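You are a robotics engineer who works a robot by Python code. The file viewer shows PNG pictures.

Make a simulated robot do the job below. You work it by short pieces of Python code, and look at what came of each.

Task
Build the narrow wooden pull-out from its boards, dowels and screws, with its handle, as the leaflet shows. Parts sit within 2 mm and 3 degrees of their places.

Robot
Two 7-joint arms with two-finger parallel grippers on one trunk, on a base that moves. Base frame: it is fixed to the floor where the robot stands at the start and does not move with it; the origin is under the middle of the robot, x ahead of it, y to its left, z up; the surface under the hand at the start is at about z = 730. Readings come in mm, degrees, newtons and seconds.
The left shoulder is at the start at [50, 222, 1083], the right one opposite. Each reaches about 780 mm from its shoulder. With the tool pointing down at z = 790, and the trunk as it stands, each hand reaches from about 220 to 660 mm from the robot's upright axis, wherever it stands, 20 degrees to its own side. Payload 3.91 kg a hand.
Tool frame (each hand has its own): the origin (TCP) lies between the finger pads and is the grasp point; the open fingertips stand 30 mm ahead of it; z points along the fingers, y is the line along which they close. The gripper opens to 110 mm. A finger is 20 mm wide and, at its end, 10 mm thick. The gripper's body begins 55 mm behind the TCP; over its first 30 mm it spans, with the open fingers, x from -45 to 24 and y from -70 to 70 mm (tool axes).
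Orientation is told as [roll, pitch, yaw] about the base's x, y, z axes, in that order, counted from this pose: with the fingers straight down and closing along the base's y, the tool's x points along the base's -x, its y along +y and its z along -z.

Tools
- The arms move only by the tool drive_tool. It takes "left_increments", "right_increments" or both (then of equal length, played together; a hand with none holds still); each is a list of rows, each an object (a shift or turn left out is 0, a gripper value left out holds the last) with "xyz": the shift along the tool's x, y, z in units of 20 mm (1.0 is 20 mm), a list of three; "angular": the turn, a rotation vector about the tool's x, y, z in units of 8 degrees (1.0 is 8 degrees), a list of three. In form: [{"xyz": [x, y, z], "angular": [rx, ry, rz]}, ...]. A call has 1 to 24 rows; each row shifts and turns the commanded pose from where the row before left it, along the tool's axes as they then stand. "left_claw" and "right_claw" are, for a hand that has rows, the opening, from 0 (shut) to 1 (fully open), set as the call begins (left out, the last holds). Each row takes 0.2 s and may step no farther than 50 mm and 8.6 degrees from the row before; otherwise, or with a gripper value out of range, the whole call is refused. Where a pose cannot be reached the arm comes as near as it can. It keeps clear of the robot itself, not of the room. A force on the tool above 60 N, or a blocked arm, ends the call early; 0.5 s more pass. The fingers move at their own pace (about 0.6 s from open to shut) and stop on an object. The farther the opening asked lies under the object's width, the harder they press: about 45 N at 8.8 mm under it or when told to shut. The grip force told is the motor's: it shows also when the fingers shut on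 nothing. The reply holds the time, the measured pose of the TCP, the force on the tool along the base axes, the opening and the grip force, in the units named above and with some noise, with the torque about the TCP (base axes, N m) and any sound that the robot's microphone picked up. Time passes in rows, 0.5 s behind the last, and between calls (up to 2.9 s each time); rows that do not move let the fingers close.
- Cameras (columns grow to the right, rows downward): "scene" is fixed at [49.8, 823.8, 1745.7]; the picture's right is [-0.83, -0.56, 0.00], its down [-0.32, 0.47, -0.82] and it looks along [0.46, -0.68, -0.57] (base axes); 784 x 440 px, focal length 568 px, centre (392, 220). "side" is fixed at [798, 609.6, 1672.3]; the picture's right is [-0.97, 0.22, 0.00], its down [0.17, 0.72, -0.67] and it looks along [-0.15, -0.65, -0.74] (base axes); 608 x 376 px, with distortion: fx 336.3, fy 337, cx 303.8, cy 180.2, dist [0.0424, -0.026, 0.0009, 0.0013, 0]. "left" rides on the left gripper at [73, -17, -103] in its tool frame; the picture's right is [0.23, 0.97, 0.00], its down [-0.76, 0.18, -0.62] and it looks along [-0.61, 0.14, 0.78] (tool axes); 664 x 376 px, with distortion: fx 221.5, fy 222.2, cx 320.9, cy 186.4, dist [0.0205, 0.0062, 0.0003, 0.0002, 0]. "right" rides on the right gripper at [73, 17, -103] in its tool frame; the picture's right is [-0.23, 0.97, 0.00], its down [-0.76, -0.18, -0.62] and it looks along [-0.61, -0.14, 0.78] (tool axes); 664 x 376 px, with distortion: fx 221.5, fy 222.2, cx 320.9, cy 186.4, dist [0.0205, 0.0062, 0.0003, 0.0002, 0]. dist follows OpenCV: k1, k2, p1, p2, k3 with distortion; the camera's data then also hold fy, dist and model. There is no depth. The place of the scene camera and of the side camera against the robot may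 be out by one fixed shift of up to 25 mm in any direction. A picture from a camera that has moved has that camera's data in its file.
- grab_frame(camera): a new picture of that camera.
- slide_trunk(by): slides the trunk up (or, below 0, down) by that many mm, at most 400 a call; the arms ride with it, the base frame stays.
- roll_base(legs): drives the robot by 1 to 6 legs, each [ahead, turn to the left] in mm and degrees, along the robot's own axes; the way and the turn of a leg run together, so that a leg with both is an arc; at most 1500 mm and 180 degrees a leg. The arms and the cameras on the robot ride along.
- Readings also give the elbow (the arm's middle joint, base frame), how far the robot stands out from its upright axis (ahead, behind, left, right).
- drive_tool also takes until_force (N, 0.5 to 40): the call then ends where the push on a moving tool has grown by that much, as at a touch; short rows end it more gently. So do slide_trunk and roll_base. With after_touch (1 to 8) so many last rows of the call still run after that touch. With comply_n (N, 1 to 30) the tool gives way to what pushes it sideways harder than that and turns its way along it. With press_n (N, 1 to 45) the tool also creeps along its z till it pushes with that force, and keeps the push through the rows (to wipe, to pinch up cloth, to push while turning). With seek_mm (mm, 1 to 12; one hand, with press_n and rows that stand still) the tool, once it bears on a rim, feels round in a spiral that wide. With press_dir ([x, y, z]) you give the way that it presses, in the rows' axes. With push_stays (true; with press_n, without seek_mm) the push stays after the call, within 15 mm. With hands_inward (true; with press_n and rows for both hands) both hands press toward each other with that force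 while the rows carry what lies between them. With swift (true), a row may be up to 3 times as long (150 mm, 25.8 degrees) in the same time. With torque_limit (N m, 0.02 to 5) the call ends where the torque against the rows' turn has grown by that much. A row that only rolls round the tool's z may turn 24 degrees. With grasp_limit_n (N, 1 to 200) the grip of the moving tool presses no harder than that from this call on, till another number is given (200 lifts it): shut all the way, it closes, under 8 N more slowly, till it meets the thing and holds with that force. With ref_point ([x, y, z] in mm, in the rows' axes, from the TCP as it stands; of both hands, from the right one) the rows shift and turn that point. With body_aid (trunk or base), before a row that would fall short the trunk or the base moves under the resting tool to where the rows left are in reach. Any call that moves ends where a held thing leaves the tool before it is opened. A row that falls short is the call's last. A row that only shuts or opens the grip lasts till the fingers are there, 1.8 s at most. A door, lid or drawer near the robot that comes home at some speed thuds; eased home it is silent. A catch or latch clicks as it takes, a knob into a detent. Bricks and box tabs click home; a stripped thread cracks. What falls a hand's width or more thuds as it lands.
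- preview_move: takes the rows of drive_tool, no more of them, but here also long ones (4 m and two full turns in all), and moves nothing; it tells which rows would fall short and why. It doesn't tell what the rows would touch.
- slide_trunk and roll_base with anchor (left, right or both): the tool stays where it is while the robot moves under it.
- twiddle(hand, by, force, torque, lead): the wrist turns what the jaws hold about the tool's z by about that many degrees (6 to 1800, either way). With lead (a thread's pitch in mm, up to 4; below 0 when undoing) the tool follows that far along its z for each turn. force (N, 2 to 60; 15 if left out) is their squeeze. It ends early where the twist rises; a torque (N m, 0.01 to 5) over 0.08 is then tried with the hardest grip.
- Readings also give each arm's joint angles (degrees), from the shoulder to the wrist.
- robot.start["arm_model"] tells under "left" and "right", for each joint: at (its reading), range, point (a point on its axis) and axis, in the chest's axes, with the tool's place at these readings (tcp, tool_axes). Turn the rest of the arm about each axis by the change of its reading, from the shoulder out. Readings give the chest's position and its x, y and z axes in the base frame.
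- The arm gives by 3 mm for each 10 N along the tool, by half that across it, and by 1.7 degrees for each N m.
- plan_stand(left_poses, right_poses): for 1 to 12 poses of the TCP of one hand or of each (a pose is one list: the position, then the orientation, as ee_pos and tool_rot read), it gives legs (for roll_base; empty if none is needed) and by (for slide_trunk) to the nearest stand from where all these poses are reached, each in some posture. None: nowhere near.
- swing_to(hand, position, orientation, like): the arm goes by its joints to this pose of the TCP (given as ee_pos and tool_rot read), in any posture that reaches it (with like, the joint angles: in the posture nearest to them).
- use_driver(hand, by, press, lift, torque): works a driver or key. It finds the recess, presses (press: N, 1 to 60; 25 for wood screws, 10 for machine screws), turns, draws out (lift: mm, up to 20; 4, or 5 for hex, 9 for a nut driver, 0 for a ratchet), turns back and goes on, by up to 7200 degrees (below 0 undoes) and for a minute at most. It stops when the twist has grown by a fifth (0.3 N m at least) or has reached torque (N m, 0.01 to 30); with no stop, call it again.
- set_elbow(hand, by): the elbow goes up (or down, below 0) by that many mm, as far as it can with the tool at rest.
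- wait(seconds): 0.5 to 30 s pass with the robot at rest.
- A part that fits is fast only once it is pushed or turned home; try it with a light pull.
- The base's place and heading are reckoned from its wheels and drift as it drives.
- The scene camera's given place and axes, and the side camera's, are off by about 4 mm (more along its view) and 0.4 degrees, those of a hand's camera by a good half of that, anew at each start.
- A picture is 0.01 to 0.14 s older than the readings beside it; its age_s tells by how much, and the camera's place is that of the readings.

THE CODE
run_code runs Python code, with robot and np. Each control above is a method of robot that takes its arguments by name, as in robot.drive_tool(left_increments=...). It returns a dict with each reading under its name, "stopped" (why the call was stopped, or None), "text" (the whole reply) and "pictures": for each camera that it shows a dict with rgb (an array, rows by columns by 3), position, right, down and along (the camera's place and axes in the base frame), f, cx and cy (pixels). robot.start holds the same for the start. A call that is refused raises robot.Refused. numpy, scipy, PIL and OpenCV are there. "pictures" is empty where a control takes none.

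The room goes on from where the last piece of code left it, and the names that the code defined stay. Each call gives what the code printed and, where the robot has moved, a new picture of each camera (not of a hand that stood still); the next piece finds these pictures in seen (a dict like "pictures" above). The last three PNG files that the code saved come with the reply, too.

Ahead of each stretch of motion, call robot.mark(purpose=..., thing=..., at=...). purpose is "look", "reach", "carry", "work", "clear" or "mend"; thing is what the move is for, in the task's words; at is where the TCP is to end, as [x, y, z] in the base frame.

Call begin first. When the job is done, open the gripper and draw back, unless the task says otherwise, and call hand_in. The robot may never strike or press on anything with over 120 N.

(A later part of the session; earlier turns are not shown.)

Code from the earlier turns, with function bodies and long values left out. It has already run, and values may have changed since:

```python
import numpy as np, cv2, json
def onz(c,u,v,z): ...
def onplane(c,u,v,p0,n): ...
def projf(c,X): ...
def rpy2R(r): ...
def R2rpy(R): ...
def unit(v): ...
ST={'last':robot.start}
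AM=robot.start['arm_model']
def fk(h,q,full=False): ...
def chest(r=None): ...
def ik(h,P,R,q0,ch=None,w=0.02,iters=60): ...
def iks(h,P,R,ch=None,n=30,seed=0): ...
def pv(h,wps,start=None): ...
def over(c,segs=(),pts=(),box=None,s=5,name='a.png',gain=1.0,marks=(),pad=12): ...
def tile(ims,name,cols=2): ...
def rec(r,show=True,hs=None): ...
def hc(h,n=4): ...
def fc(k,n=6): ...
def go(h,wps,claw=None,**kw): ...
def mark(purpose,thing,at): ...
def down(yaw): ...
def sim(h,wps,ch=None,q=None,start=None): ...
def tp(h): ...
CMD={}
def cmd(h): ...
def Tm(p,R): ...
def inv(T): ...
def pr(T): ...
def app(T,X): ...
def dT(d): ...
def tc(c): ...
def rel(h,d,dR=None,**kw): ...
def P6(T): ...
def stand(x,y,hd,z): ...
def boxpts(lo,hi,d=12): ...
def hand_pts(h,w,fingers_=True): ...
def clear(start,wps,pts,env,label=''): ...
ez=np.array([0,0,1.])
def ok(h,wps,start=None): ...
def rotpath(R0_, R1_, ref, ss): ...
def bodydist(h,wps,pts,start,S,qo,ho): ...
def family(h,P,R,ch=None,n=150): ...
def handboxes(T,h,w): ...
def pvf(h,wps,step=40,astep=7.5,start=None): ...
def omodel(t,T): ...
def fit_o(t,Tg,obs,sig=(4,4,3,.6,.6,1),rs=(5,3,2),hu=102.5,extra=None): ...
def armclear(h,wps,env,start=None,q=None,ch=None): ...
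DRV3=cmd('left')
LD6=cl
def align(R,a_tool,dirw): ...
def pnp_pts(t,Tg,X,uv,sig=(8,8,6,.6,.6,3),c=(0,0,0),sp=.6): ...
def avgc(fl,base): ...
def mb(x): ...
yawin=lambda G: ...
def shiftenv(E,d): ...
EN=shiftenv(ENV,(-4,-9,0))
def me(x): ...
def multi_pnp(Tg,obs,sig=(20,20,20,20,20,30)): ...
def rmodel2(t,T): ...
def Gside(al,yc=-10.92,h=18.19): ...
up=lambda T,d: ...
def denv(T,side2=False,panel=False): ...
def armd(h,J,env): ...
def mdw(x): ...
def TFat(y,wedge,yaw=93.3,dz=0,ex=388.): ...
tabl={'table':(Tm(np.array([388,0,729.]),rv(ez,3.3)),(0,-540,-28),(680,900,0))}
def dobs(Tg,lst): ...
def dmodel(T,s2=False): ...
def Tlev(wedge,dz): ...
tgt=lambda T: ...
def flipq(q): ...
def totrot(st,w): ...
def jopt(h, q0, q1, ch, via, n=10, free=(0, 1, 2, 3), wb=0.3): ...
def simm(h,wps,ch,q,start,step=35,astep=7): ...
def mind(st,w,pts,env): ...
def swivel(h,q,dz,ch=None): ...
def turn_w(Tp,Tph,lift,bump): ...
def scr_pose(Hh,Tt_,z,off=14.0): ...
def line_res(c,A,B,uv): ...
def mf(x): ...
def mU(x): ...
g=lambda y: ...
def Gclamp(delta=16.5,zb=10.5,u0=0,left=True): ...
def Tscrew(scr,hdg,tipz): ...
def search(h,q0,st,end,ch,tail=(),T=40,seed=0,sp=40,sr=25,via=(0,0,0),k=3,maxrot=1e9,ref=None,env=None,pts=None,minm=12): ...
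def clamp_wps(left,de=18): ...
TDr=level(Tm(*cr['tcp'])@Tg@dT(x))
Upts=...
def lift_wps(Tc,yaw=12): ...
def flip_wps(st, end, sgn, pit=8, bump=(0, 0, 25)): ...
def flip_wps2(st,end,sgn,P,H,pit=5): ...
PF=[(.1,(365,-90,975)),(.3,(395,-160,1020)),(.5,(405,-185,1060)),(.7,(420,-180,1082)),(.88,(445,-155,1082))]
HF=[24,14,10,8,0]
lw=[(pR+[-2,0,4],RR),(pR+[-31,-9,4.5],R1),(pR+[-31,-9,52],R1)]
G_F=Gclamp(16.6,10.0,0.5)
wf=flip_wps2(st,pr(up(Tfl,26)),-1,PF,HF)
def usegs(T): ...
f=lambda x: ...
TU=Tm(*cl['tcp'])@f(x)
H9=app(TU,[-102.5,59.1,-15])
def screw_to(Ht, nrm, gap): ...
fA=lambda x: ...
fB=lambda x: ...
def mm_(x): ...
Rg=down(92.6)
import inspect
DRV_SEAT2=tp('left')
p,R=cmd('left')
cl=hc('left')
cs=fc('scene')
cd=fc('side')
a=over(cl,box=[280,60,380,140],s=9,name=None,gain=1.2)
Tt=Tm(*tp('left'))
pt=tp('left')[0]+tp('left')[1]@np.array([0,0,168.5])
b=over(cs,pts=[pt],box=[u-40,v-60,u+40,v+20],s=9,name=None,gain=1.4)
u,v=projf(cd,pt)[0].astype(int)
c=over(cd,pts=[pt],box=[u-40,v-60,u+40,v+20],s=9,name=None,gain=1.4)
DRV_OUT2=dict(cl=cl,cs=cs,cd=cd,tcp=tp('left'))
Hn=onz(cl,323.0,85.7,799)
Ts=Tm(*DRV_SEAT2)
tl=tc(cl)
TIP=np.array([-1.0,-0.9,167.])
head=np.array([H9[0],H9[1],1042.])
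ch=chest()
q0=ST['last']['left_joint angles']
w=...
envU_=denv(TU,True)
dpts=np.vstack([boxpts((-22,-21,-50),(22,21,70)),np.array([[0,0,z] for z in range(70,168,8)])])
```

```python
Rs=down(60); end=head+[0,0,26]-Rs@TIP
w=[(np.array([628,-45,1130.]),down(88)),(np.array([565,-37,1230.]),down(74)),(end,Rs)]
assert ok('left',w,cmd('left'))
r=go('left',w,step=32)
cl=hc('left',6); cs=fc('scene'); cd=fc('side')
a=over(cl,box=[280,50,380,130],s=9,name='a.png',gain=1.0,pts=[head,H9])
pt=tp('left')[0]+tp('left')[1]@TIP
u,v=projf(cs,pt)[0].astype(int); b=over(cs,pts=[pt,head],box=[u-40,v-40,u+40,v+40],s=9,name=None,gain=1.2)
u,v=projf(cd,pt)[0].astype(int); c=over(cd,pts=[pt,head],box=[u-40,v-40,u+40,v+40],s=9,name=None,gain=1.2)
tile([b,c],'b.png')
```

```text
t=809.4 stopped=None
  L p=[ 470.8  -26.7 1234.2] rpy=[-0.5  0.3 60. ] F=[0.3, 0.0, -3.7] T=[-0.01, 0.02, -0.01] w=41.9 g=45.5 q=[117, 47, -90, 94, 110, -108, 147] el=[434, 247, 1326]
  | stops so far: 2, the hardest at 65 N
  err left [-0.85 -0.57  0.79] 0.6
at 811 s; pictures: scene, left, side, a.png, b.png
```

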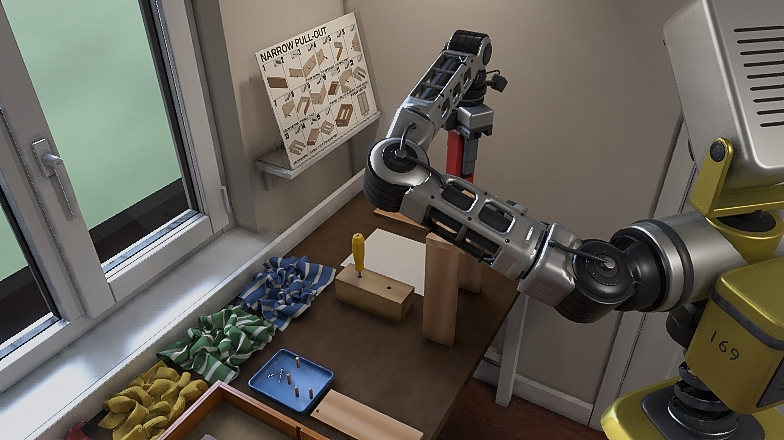

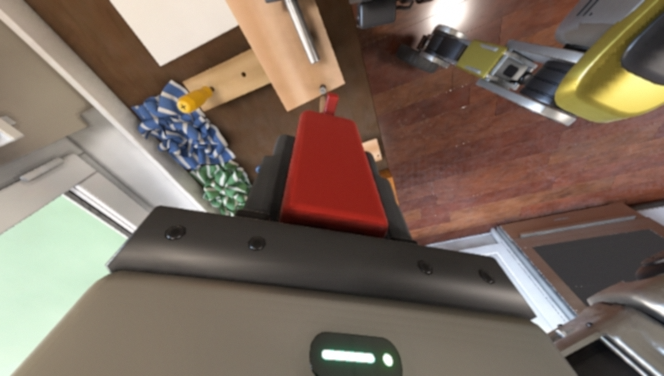

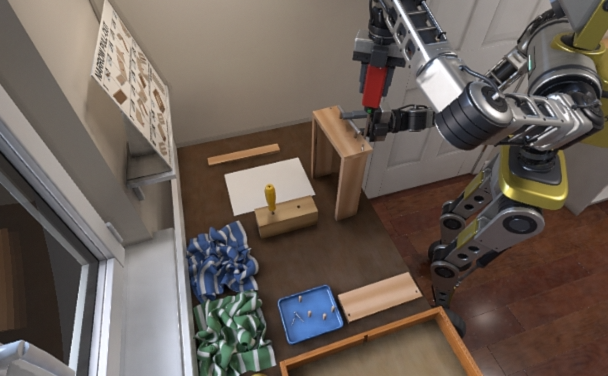

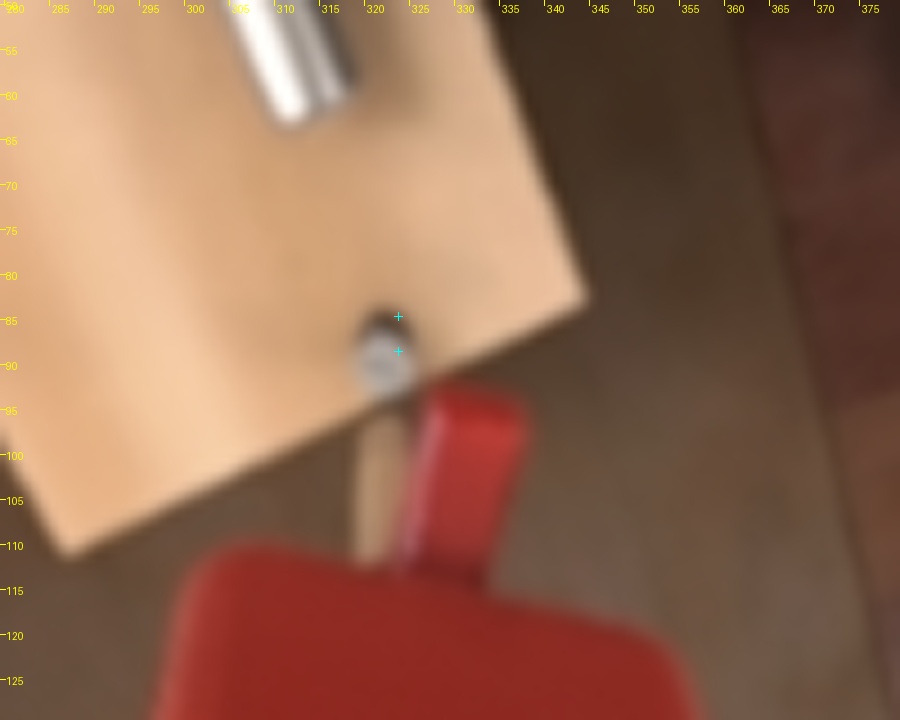

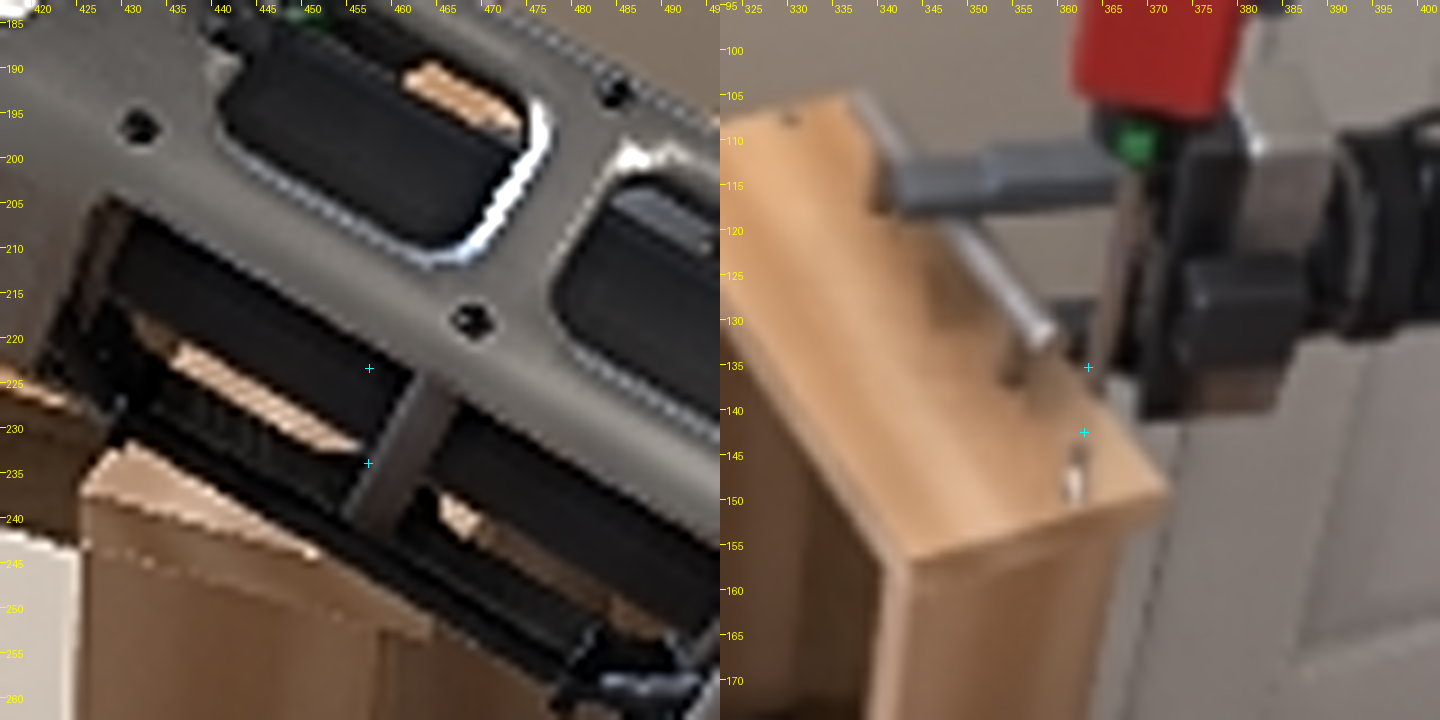

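```python
a=over(LD6,box=[305,70,345,120],s=16,name=None,gain=1.2); b=over(cl,box=[305,70,345,120],s=16,name=None,gain=1.5); c=over(DRV_OUT2['cl'],box=[305,70,345,120],s=16,name=None,gain=1.0)
tile([a,b,c],'a.png',3)
tl=tc(cl)
for z in (1040,1042,1044): 
    hw=onz(cl,322.3,89.8,z); print(z,hw,app(inv(Tm(*cl['tcp'])),hw))
print(onz(cl,322.2,86.0,1024))
```

```text
1040 [ 473.53  -25.41 1040.  ] [ -3.23  -0.01 194.3 ]
1042 [ 473.36  -25.91 1042.  ] [ -2.7   -0.14 192.3 ]
1044 [ 473.19  -26.42 1044.  ] [ -2.17  -0.27 190.3 ]
[ 473.63  -25.9  1024.  ]
at 811 s; pictures: a.png
```

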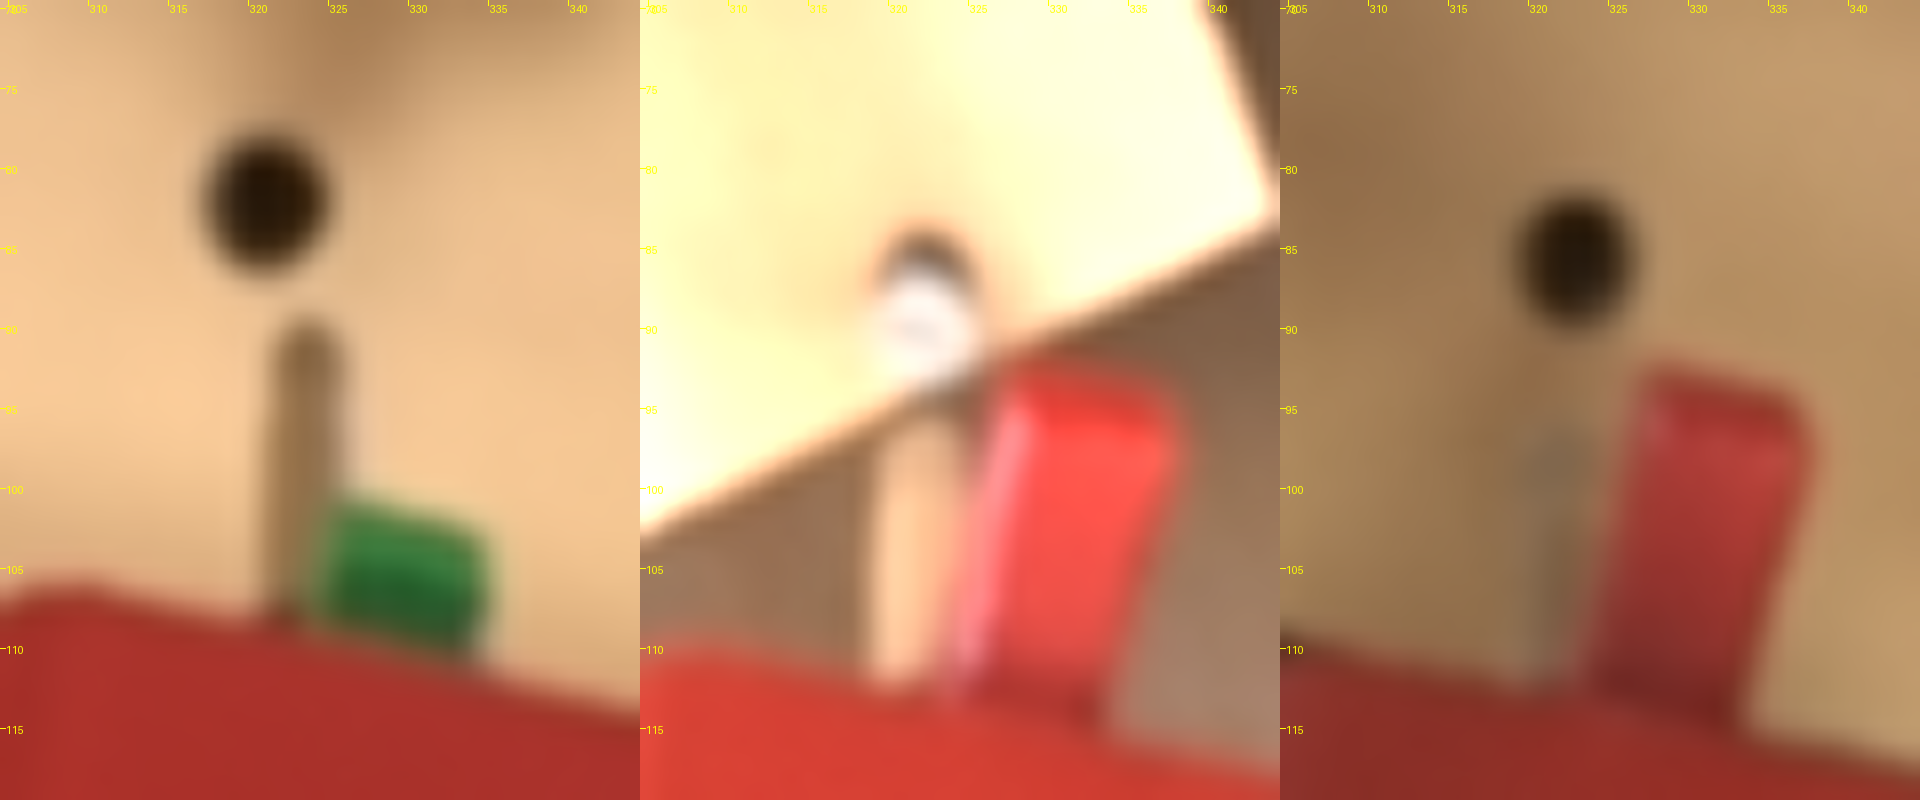

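```python
TIP=np.array([-1.9,-0.75,167.]); TIPpx=(322.0,95.3)
p,R=cmd('left'); mark('work','wood screw',p+R@np.array([-0.8,0.6,19.3]))
r=rel('left',[-0.8,0.6,19.3],step=10)
cl=hc('left',6); cd=fc('side')
a=over(cl,box=[305,70,345,120],s=16,name=None,gain=1.2)
pt=tp('left')[0]+tp('left')[1]@TIP
u,v=projf(cd,pt)[0].astype(int); c=over(cd,box=[u-20,v-25,u+20,v+25],s=16,name=None,gain=1.2)
tile([a,c],'a.png')
tl=tc(cl); print(projf(tl,[TIP+[0,0,6]]))
```

```text
t=812.3 stopped=None
  L p=[ 468.6  -26.1 1215.6] rpy=[-0.5  0.1 60. ] F=[0.5, -0.4, -3.9] T=[0.08, 0.01, -0.02] w=41.9 g=44.9 q=[118, 49, -95, 97, 110, -103, 147] el=[436, 254, 1329]
  | stops so far: 2, the hardest at 65 N
  err left [ 1.22 -0.13  0.12] 0.48
[[321.98  93.71]]
at 814 s; pictures: scene, left, side, a.png
```

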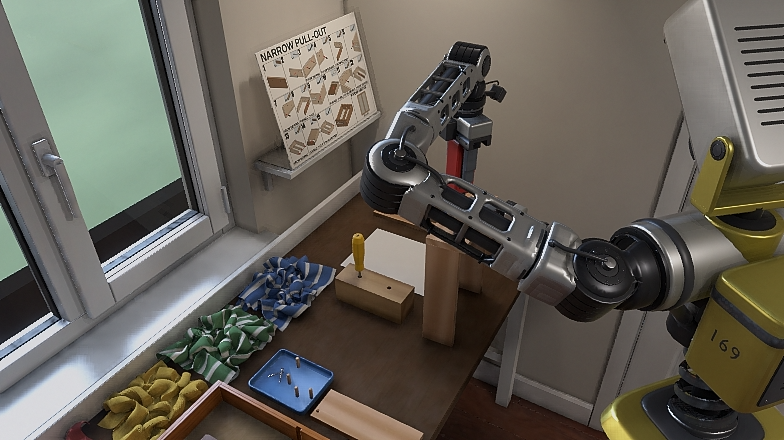

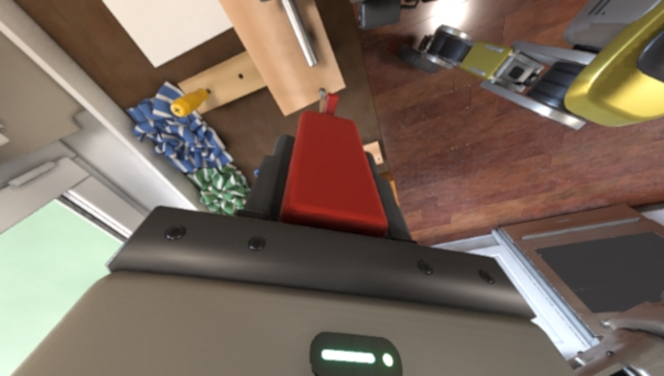

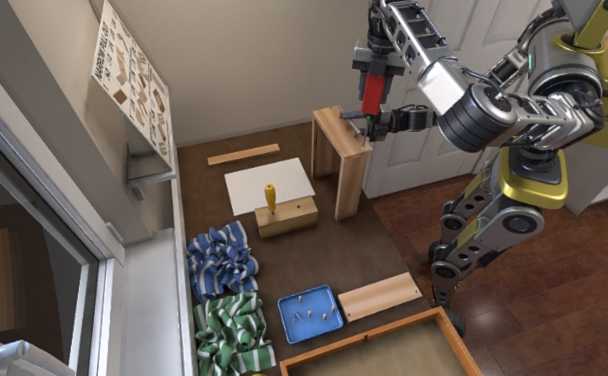

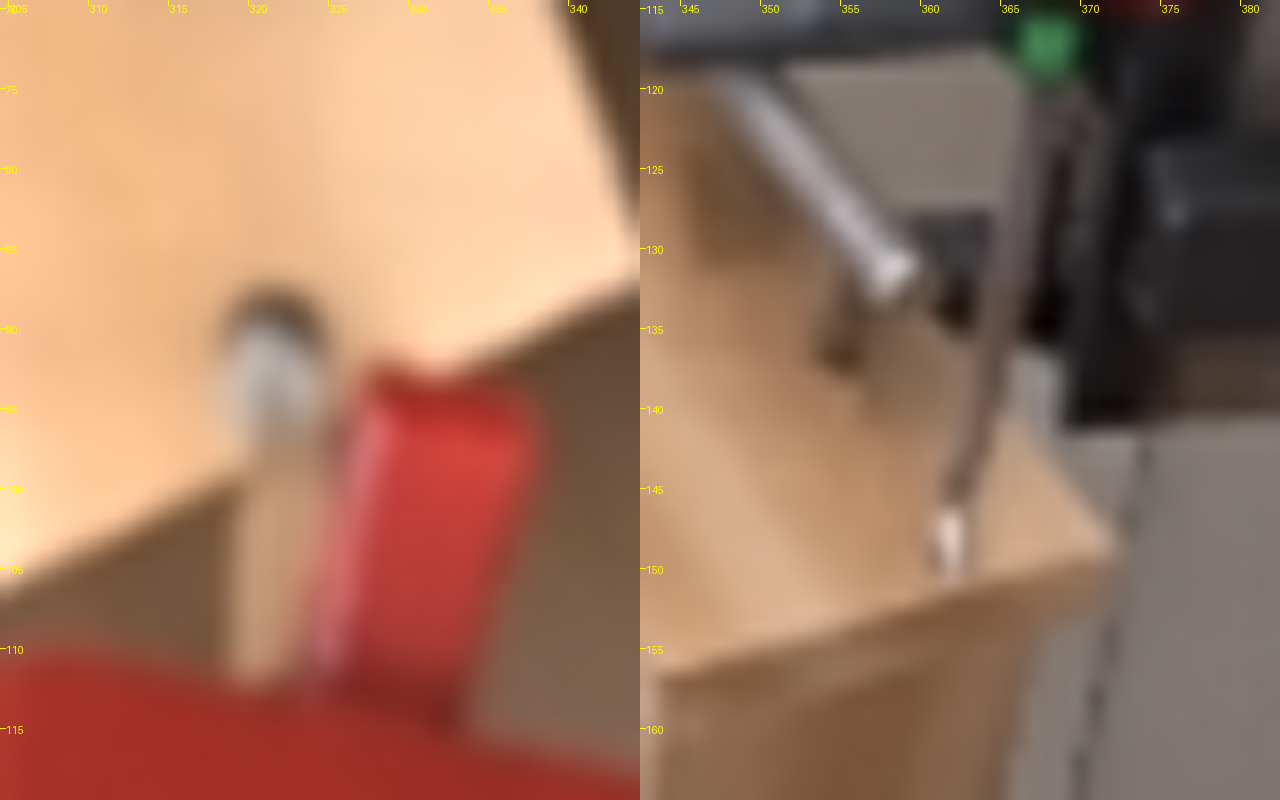

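```python
z0=tp('left')[0][2]
r=rec(robot.use_driver(hand='left',by=7200,press=25,lift=4)); CMD.pop('left',None)
print(z0-tp('left')[0][2])
cl=hc('left',6); cd=fc('side')
a=over(cl,box=[295,60,355,120],s=13,name=None,gain=1.1)
pt=tp('left')[0]+tp('left')[1]@TIP
u,v=projf(cd,pt)[0].astype(int); c=over(cd,box=[u-30,v-30,u+30,v+30],s=13,name=None,gain=1.2)
tile([a,c],'a.png')
```

```text
t=839.7 stopped=the driver has come to a stand: the screw is home, or wants a harder push
  L p=[ 471.9  -26.3 1195.1] rpy=[-0.2  0.9 61.3] F=[0.1, 1.0, -4.1] T=[0.09, 0.04, -0.01] w=41.9 g=45.1 q=[114, 50, -94, 98, 108, -102, 148] el=[438, 256, 1317]
  R p=[ 468.5 -125.8 1037.2] rpy=[-89.7   0.   81.7] F=[-1.4, -3.0, -0.2] T=[-0.03, 0.16, -0.06] w=50.3 g=44.9 q=[24, -5, -56, 90, -45, -35, -31] el=[20, -202, 967]
  | stops so far: 2, the hardest at 65 N | turned: 0.0 | stopped: the driver has come to a stand: the screw is home, or wants a harder push
20.55181573729169
at 841 s; pictures: scene, left, side, a.png
```

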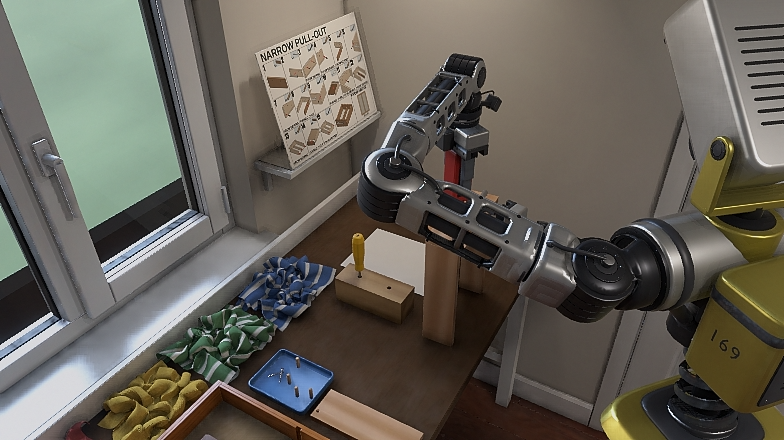

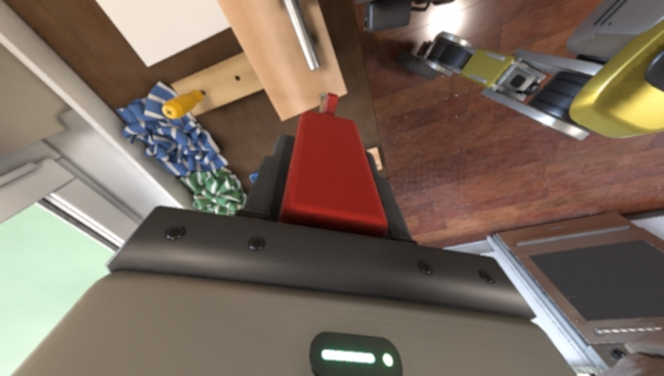

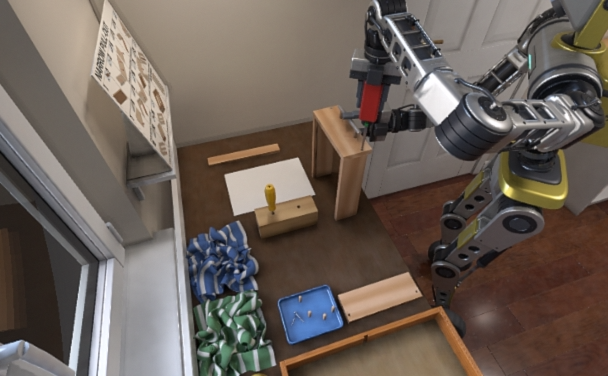

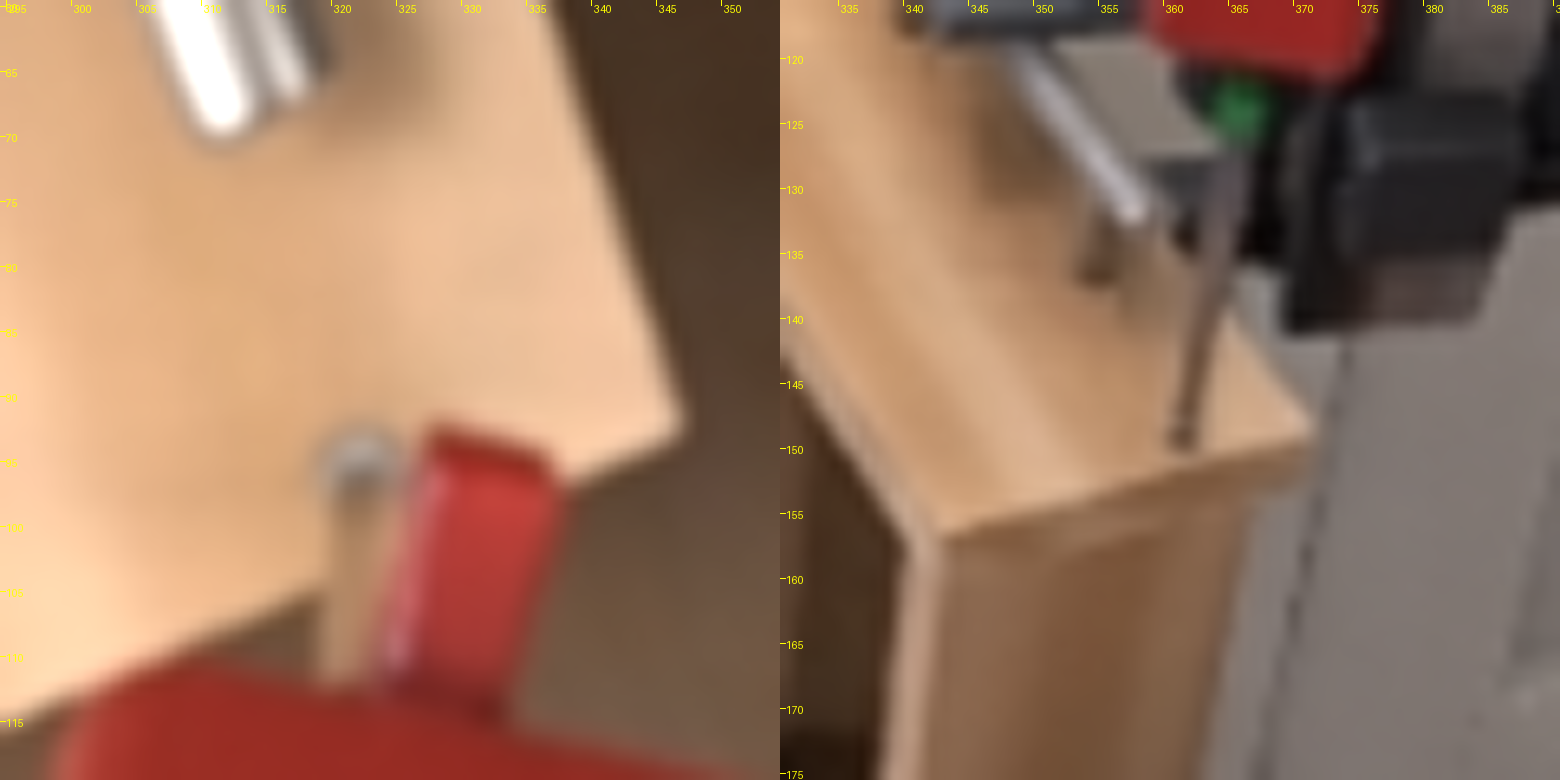

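```python
p,R=tp('left'); CMD['left']=(p,R)
hov=np.array([648.8,-47.5,980.])
mark('carry','electric driver',[648.8,-47.5,906.5])
w=[(p+[2,0,30],down(62)),(np.array([565,-37,1228.]),down(74)),(np.array([635,-46,1125.]),down(89)),(np.array([648.8,-47.5,1030.]),Rg),(hov,Rg)]
assert ok('left',w,cmd('left'))
clear(cmd('left'),w[:],np.vstack([dpts,hand_pts('left',42)]),envU_)
r=go('left',w,step=32)
cl=hc('left',6); cs=fc('scene'); cd=fc('side')
a=over(cl,box=[305,70,345,120],s=14,name=None,gain=1.1)
pt=tp('left')[0]+tp('left')[1]@TIP
b=over(cs,box=[368,255,408,305],s=14,name=None,gain=1.4)
c=over(cd,box=[278,175,318,225],s=14,name=None,gain=1.4)
tile([a,b,c],'a.png',3)
over(cl,box=[520,200,664,340],s=6,name='b.png')
```

```text
clear  {'front': (5, [472, -26, 1195]), 'handle': (32, [472, -26, 1195]), 'side2': (20, [472, -26, 1195]), 'right_body': (46, [472, -26, 1195]), 'yellow': (46, [649, -48, 980])}
t=844.8 stopped=None
  L p=[649.9 -45.8 979.5] rpy=[-0.1  0.2 92.5] F=[-0.6, 0.2, -3.5] T=[0.01, -0.02, 0.02] w=41.9 g=44.7 q=[88, 34, -102, 47, 98, -78, 143] el=[453, 160, 1222]
  | stops so far: 2, the hardest at 65 N
  err left [-1.11 -1.7   0.52] 0.18
at 847 s; pictures: scene, left, side, a.png, b.png
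```

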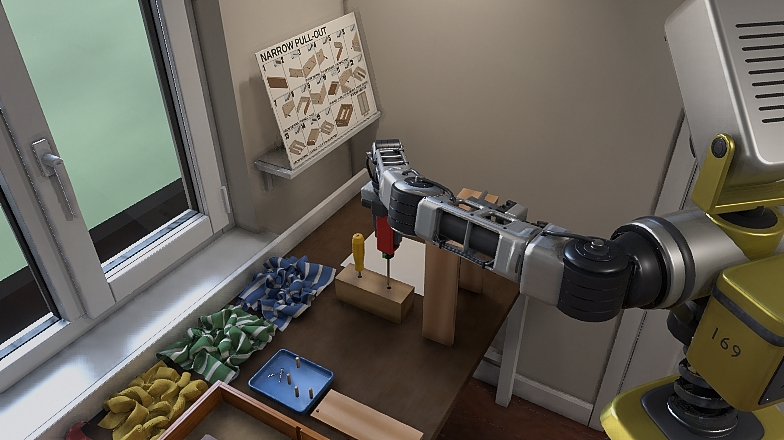

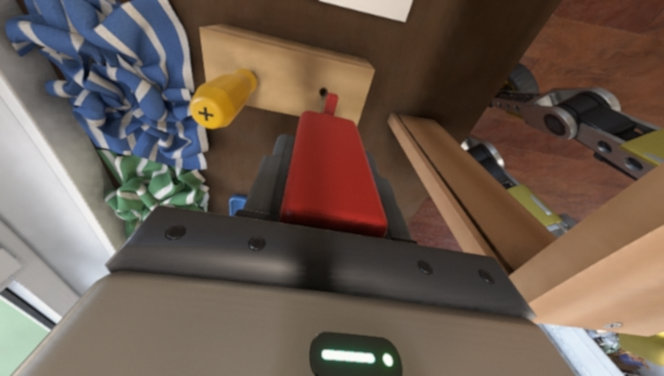

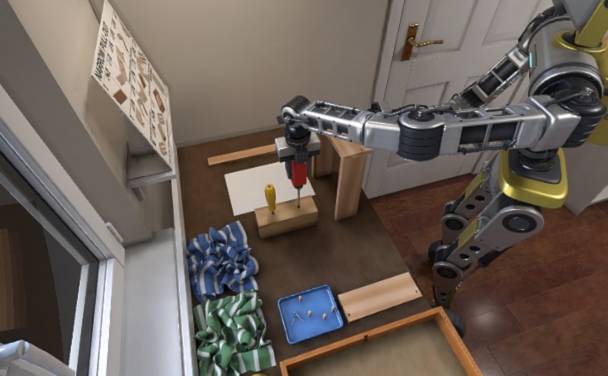

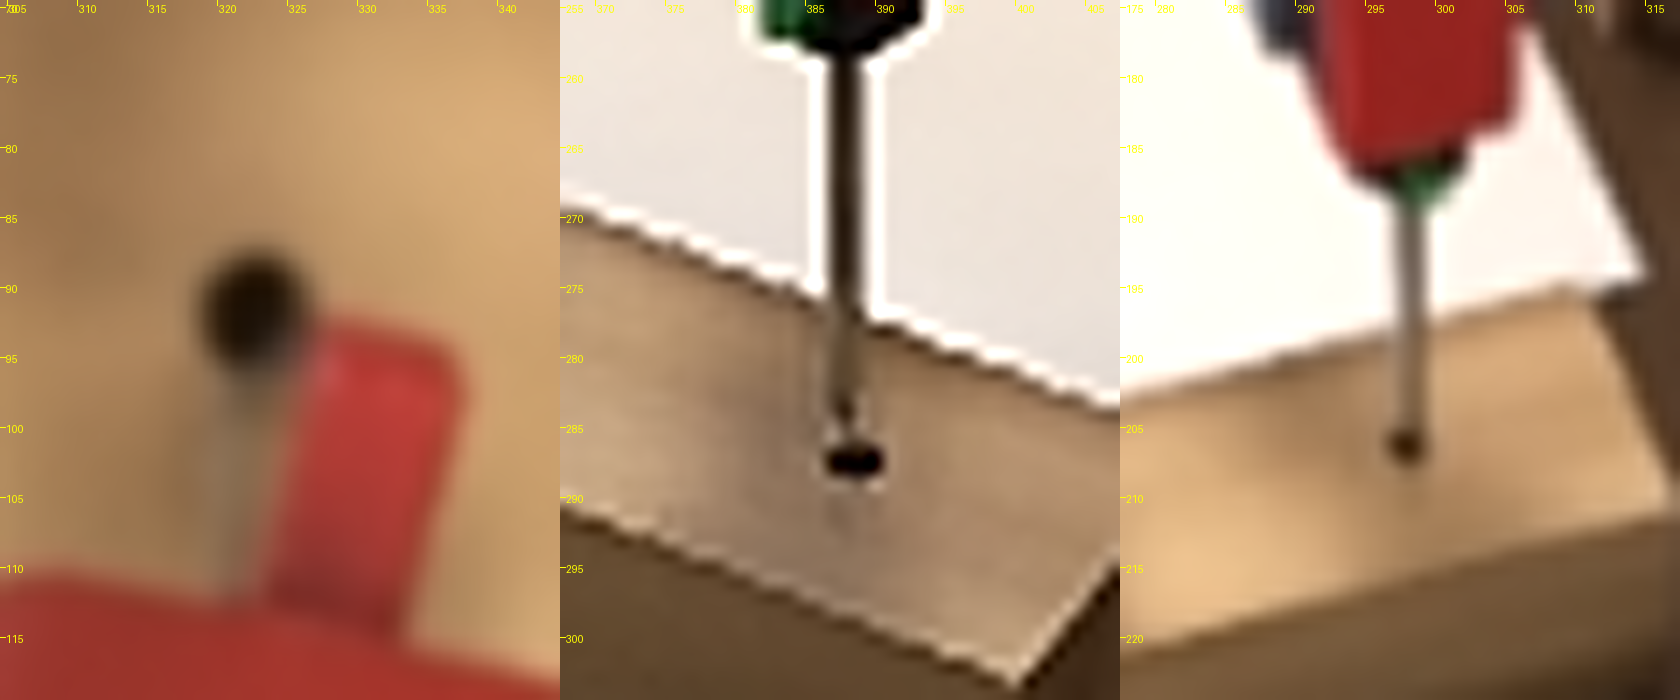

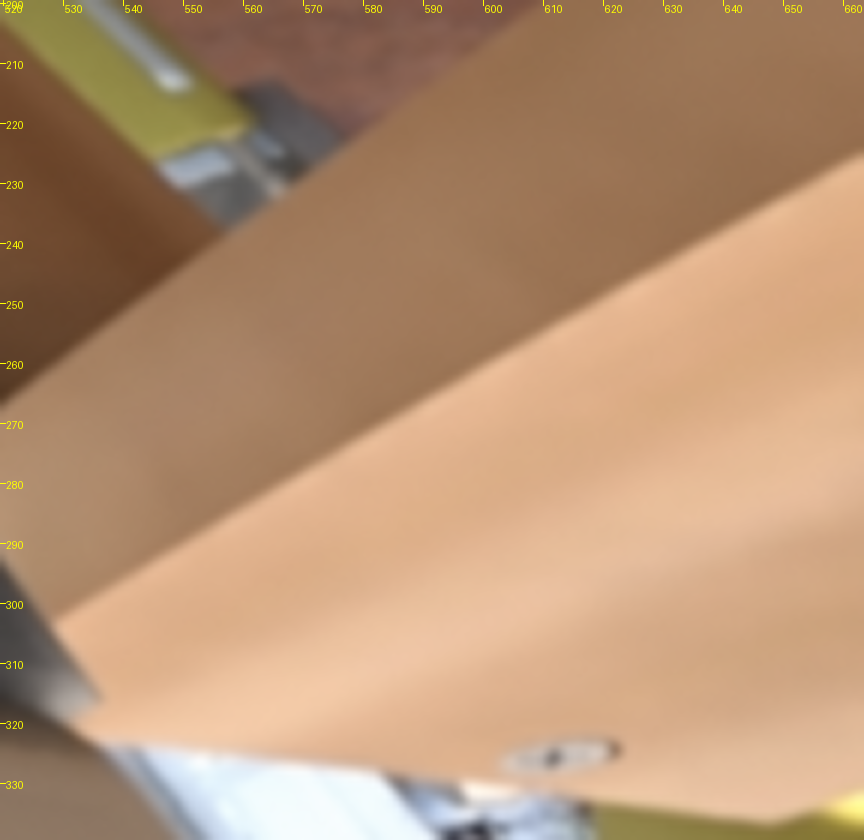

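```python
p,R=cmd('left'); d=np.array([-0.7,-1.3,0])
r=go('left',[(p+d+[0,0,-7],R),(p+d+[0,0,-30],R),(p+d+[0,0,-76],R)],step=10,until_force=7)
cl=hc('left',3); over(cl,box=[260,40,400,150],s=7,name='a.png')
```

```text
t=852.0 stopped=None
  L p=[648.7 -47.  907. ] rpy=[ 0.   0.7 92.5] F=[-0.5, -1.1, 2.6] T=[-0.21, 0.08, 0.0] w=41.9 g=44.7 q=[79, 29, -101, 39, 97, -72, 139] el=[442, 139, 1181]
  | stops so far: 2, the hardest at 65 N
  err left [-0.57 -1.79 -2.98] 0.66
at 852 s; pictures: scene, left, side, a.png
```

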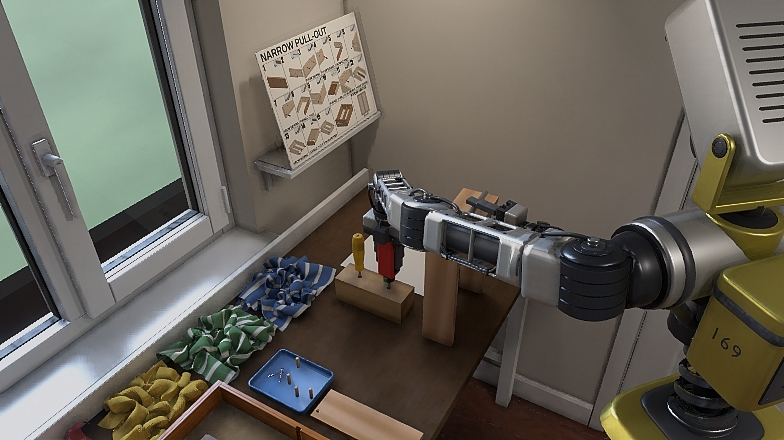

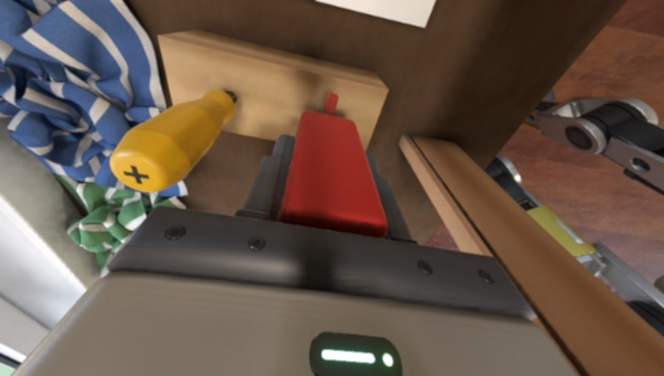

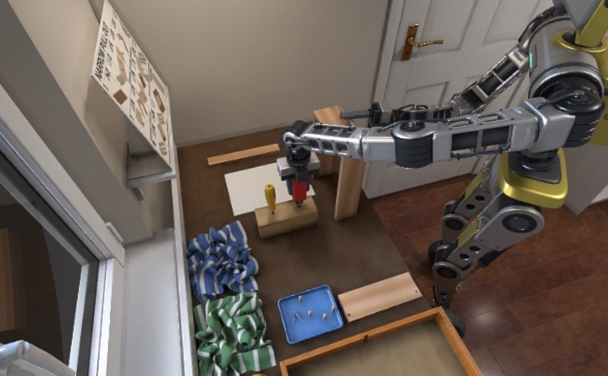

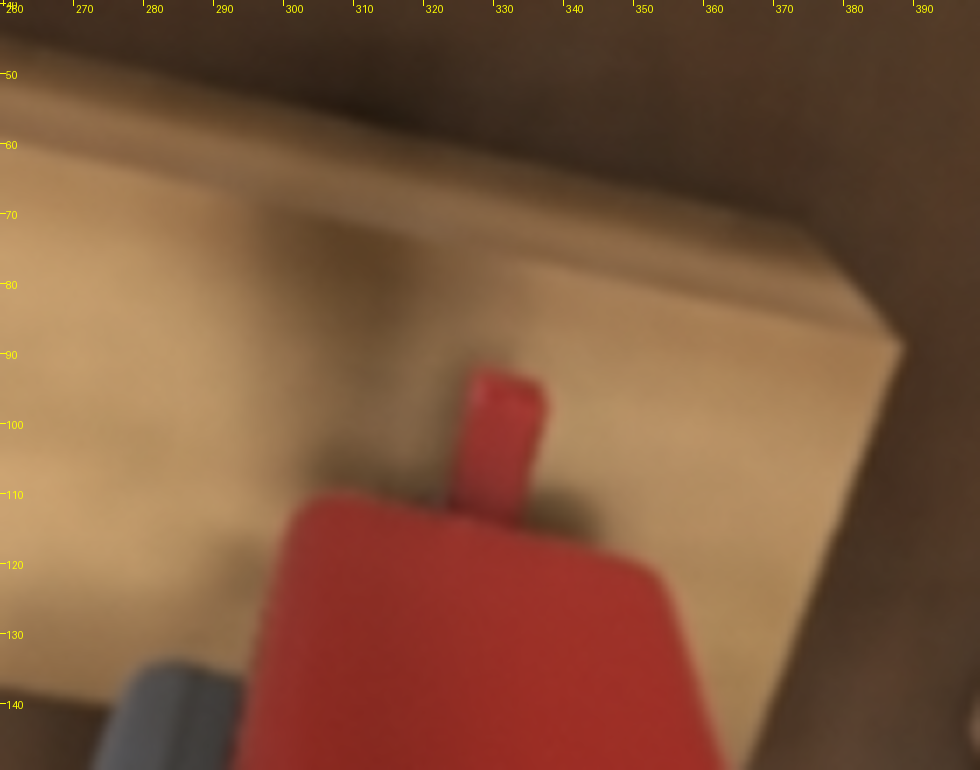

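```python
DRV_SEAT3=tp('left'); TIP2=np.array([-3.0,-0.4,167.])
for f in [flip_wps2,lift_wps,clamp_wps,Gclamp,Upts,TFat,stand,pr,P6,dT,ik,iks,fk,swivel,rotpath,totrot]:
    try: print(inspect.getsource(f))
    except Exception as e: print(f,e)
print('PF',PF,'HF',HF)
for n,W in (('lw',lw),('wf',wf)):
    print(n); 
    for p_,R_ in W: print(p_.round(1),R2rpy(R_).round(1))
print(tabl); print(TDr.round(2)); print(G_F.round(2))
print(ST['last']['text'])
```

```text
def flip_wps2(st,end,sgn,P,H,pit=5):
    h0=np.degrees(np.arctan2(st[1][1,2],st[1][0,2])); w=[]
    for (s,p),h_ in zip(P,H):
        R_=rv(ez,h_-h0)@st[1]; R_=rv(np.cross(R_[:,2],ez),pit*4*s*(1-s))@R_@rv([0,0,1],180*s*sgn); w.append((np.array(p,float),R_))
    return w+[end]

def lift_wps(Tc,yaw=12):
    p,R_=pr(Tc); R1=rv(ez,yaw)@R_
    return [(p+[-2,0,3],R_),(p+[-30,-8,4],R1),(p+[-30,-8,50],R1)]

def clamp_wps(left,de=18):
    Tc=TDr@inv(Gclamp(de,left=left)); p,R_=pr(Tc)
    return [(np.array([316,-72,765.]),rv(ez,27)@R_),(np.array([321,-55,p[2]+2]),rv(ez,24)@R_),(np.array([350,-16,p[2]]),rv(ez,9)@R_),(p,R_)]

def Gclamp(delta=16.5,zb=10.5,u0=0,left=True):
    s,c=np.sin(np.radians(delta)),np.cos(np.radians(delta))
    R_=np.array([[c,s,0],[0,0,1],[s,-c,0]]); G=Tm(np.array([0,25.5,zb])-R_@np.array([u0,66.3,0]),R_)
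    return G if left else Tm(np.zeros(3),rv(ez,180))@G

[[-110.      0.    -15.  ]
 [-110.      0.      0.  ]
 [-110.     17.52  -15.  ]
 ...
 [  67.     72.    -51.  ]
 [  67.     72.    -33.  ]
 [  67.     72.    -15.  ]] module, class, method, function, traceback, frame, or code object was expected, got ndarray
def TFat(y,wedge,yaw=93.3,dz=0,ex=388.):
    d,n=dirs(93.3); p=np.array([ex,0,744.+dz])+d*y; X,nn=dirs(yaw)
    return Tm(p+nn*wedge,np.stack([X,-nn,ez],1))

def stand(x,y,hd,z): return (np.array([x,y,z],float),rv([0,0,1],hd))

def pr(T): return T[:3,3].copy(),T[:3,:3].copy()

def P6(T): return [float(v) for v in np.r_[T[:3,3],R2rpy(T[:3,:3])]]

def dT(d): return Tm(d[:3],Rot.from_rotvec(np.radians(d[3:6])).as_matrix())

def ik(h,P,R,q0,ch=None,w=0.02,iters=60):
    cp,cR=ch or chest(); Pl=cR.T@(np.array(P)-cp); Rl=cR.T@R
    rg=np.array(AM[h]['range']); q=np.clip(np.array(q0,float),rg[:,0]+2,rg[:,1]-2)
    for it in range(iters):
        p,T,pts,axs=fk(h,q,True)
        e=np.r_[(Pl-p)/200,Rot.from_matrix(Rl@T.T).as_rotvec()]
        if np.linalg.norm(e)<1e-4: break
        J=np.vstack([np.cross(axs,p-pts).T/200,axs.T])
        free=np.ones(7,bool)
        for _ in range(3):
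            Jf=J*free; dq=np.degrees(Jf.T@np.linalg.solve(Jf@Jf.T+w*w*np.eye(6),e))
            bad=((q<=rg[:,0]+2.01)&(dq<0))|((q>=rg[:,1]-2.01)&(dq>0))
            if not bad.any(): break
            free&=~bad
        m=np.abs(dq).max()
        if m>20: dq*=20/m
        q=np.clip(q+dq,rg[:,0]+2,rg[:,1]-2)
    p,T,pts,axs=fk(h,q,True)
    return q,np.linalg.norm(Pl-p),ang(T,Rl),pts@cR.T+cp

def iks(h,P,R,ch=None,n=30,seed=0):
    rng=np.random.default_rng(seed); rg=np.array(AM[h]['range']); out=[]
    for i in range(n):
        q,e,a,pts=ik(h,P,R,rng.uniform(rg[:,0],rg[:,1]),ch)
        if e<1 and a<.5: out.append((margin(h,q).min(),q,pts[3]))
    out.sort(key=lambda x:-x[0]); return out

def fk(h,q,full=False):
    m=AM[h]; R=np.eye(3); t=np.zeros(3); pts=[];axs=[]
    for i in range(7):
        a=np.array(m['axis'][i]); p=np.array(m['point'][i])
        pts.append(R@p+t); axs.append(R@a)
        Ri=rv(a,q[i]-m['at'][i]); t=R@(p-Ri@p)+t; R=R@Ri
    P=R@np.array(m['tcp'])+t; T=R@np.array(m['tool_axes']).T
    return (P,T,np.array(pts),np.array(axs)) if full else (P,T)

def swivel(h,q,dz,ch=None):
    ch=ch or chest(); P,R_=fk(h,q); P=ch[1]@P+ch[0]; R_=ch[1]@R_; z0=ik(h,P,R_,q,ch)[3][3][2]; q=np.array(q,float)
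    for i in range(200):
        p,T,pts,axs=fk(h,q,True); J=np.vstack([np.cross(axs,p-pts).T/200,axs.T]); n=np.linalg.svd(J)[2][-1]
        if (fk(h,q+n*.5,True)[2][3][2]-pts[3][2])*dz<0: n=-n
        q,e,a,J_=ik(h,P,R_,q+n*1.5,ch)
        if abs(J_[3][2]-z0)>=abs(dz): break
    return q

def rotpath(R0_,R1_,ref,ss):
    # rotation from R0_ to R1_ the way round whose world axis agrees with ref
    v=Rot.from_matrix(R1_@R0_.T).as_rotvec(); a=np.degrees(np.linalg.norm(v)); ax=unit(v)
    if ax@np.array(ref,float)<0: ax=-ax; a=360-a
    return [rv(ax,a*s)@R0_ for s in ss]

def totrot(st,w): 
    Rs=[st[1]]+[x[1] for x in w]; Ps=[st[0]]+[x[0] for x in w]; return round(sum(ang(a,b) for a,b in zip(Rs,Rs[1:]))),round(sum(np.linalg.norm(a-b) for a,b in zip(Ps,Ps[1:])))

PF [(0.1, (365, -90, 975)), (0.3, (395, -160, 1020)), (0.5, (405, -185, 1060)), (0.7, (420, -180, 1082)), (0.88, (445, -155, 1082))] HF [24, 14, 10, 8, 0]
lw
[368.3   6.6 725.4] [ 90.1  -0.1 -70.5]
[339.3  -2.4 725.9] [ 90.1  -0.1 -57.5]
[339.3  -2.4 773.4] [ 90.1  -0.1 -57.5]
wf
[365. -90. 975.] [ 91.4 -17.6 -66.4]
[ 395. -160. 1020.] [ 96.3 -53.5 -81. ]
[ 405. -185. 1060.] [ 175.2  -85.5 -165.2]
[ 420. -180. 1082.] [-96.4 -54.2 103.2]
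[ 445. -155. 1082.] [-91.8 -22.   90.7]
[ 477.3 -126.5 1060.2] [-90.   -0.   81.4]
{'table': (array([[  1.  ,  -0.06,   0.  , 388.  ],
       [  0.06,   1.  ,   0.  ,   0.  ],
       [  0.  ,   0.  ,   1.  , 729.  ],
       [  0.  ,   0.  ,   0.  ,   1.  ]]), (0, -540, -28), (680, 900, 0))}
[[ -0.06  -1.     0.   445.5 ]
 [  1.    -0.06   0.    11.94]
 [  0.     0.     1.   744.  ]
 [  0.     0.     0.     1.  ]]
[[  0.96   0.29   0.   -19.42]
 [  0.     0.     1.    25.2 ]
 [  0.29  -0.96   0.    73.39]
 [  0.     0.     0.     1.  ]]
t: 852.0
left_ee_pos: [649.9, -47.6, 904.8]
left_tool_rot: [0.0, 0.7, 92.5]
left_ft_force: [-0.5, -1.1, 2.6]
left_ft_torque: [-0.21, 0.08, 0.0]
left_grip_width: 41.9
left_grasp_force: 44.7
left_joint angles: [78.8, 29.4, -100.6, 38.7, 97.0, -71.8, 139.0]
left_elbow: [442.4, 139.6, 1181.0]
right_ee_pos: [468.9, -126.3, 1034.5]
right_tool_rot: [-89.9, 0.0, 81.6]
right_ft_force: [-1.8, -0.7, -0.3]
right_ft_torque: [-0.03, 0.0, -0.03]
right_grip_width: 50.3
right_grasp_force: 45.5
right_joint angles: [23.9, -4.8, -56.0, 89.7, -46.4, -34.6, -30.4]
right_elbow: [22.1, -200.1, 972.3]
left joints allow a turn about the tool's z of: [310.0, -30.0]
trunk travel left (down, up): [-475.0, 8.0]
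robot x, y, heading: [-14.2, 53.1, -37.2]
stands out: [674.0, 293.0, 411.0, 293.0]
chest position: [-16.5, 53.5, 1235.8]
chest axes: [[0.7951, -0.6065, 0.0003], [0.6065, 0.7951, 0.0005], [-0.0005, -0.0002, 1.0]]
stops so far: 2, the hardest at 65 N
at 852 s; pictures: none, as the robot has not moved
```

```python
J=fk('right',ST['last']['right_joint angles'],True); print('links',np.linalg.norm(J[2][3]-J[2][1]),np.linalg.norm(J[2][5]-J[2][3]),np.linalg.norm(J[0]-J[2][5]),J[2][1], AM['right']['range'],AM['left']['range'])
stR=tp('right'); print(stR[0],R2rpy(stR[1]))
wb=[(stR[0]+[3,0,26],stR[1])]+wf[-2::-1]+[(lw[-1][0]+[0,0,178],lw[-1][1])]
UP=app(G_F,Upts)
for P_,R_ in wb:
    X=UP@R_.T+P_; print(P_.round(),X.min(0).round(),X.max(0).round())
q=sim('right',wb,start=stR); print(pv('right',wb,stR))
envF2={k:EN[k] for k in('table','wall','block','yellow','red','back')}
clear(stR,wb,np.vstack([UP,hand_pts('right',50)]),envF2)
Lpark=(np.array([610,205,1070.]),rpy2R([0,-15,15]))
pL,RL=tp('left'); wL=[(pL+[0,0,100],Rg),(np.array([645,20,1050.]),down(70)),Lpark]
qL=sim('left',wL); print(pv('left',wL,(pL,RL)))
print(bodydist('right',wb,UP,stR,chest(),qL,'left'))
clear((pL,RL),wL,hand_pts('left',66),{**envF2,**denv(TU,True)})
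armclear('left',wL,denv(TU,True))
```

```text
links 298.322956801488 288.75774403782356 190.00004574799172 [  50.  -222.2    0. ] [[-66.0, 170.0], [-23.0, 147.0], [-147.0, 147.0], [2.0, 144.0], [-164.0, 164.0], [-115.0, 115.0], [-172.0, 172.0]] [[-66.0, 170.0], [-23.0, 147.0], [-147.0, 147.0], [2.0, 144.0], [-164.0, 164.0], [-115.0, 115.0], [-172.0, 172.0]]
[ 469.38 -126.63 1036.44] [-89.88  -0.04  81.61]
[ 472. -127. 1062.] [ 445. -239.  757.] [ 564.   -9. 1088.]
[ 445. -155. 1082.] [ 402. -254.  760.] [ 559.   75. 1131.]
[ 420. -180. 1082.] [ 354. -235.  820.] [ 534.  144. 1180.]
[ 405. -185. 1060.] [ 315. -214.  951.] [ 513.  135. 1190.]
[ 395. -160. 1020.] [ 305. -221.  938.] [ 486.  151. 1304.]
[365. -90. 975.] [ 310. -192.  931.] [ 449.  109. 1305.]
[339.  -2. 951.] [ 297. -109.  926.] [ 442.  127. 1257.]
  sim right q [ 11.  11. -62.  99.  73.  -8.  32.] err 0.0 minmargin 18 elbow [ -84. -223.  947.] y -274.0 -207.0 zmin 947.0
every row is in reach
  clear  {'table': (2, [469, -127, 1036]), 'block': (45, [441, -159, 1082])}
  sim left q [ 105.   85. -103.  101.   78.  -86.   68.] err 0.0 minmargin 28 elbow [ 371.  408. 1243.] y 149.0 408.0 zmin 1195.0
every row is in reach
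{'upper': 166, 'fore': 167, 'hand': 175, 'trunk': 317, 'head': 269}
  clear  {'yellow': (20, [649, -47, 907]), 'red': (5, [649, -47, 907]), 'front': (42, [649, -47, 962]), 'side2': (47, [649, -47, 918])}
  arm axis {'front': 136, 'side2': 149} [ 105.   85. -103.  101.   78.  -86.   68.] [ 371.  408. 1243.]
at 855 s; pictures: scene, side
```

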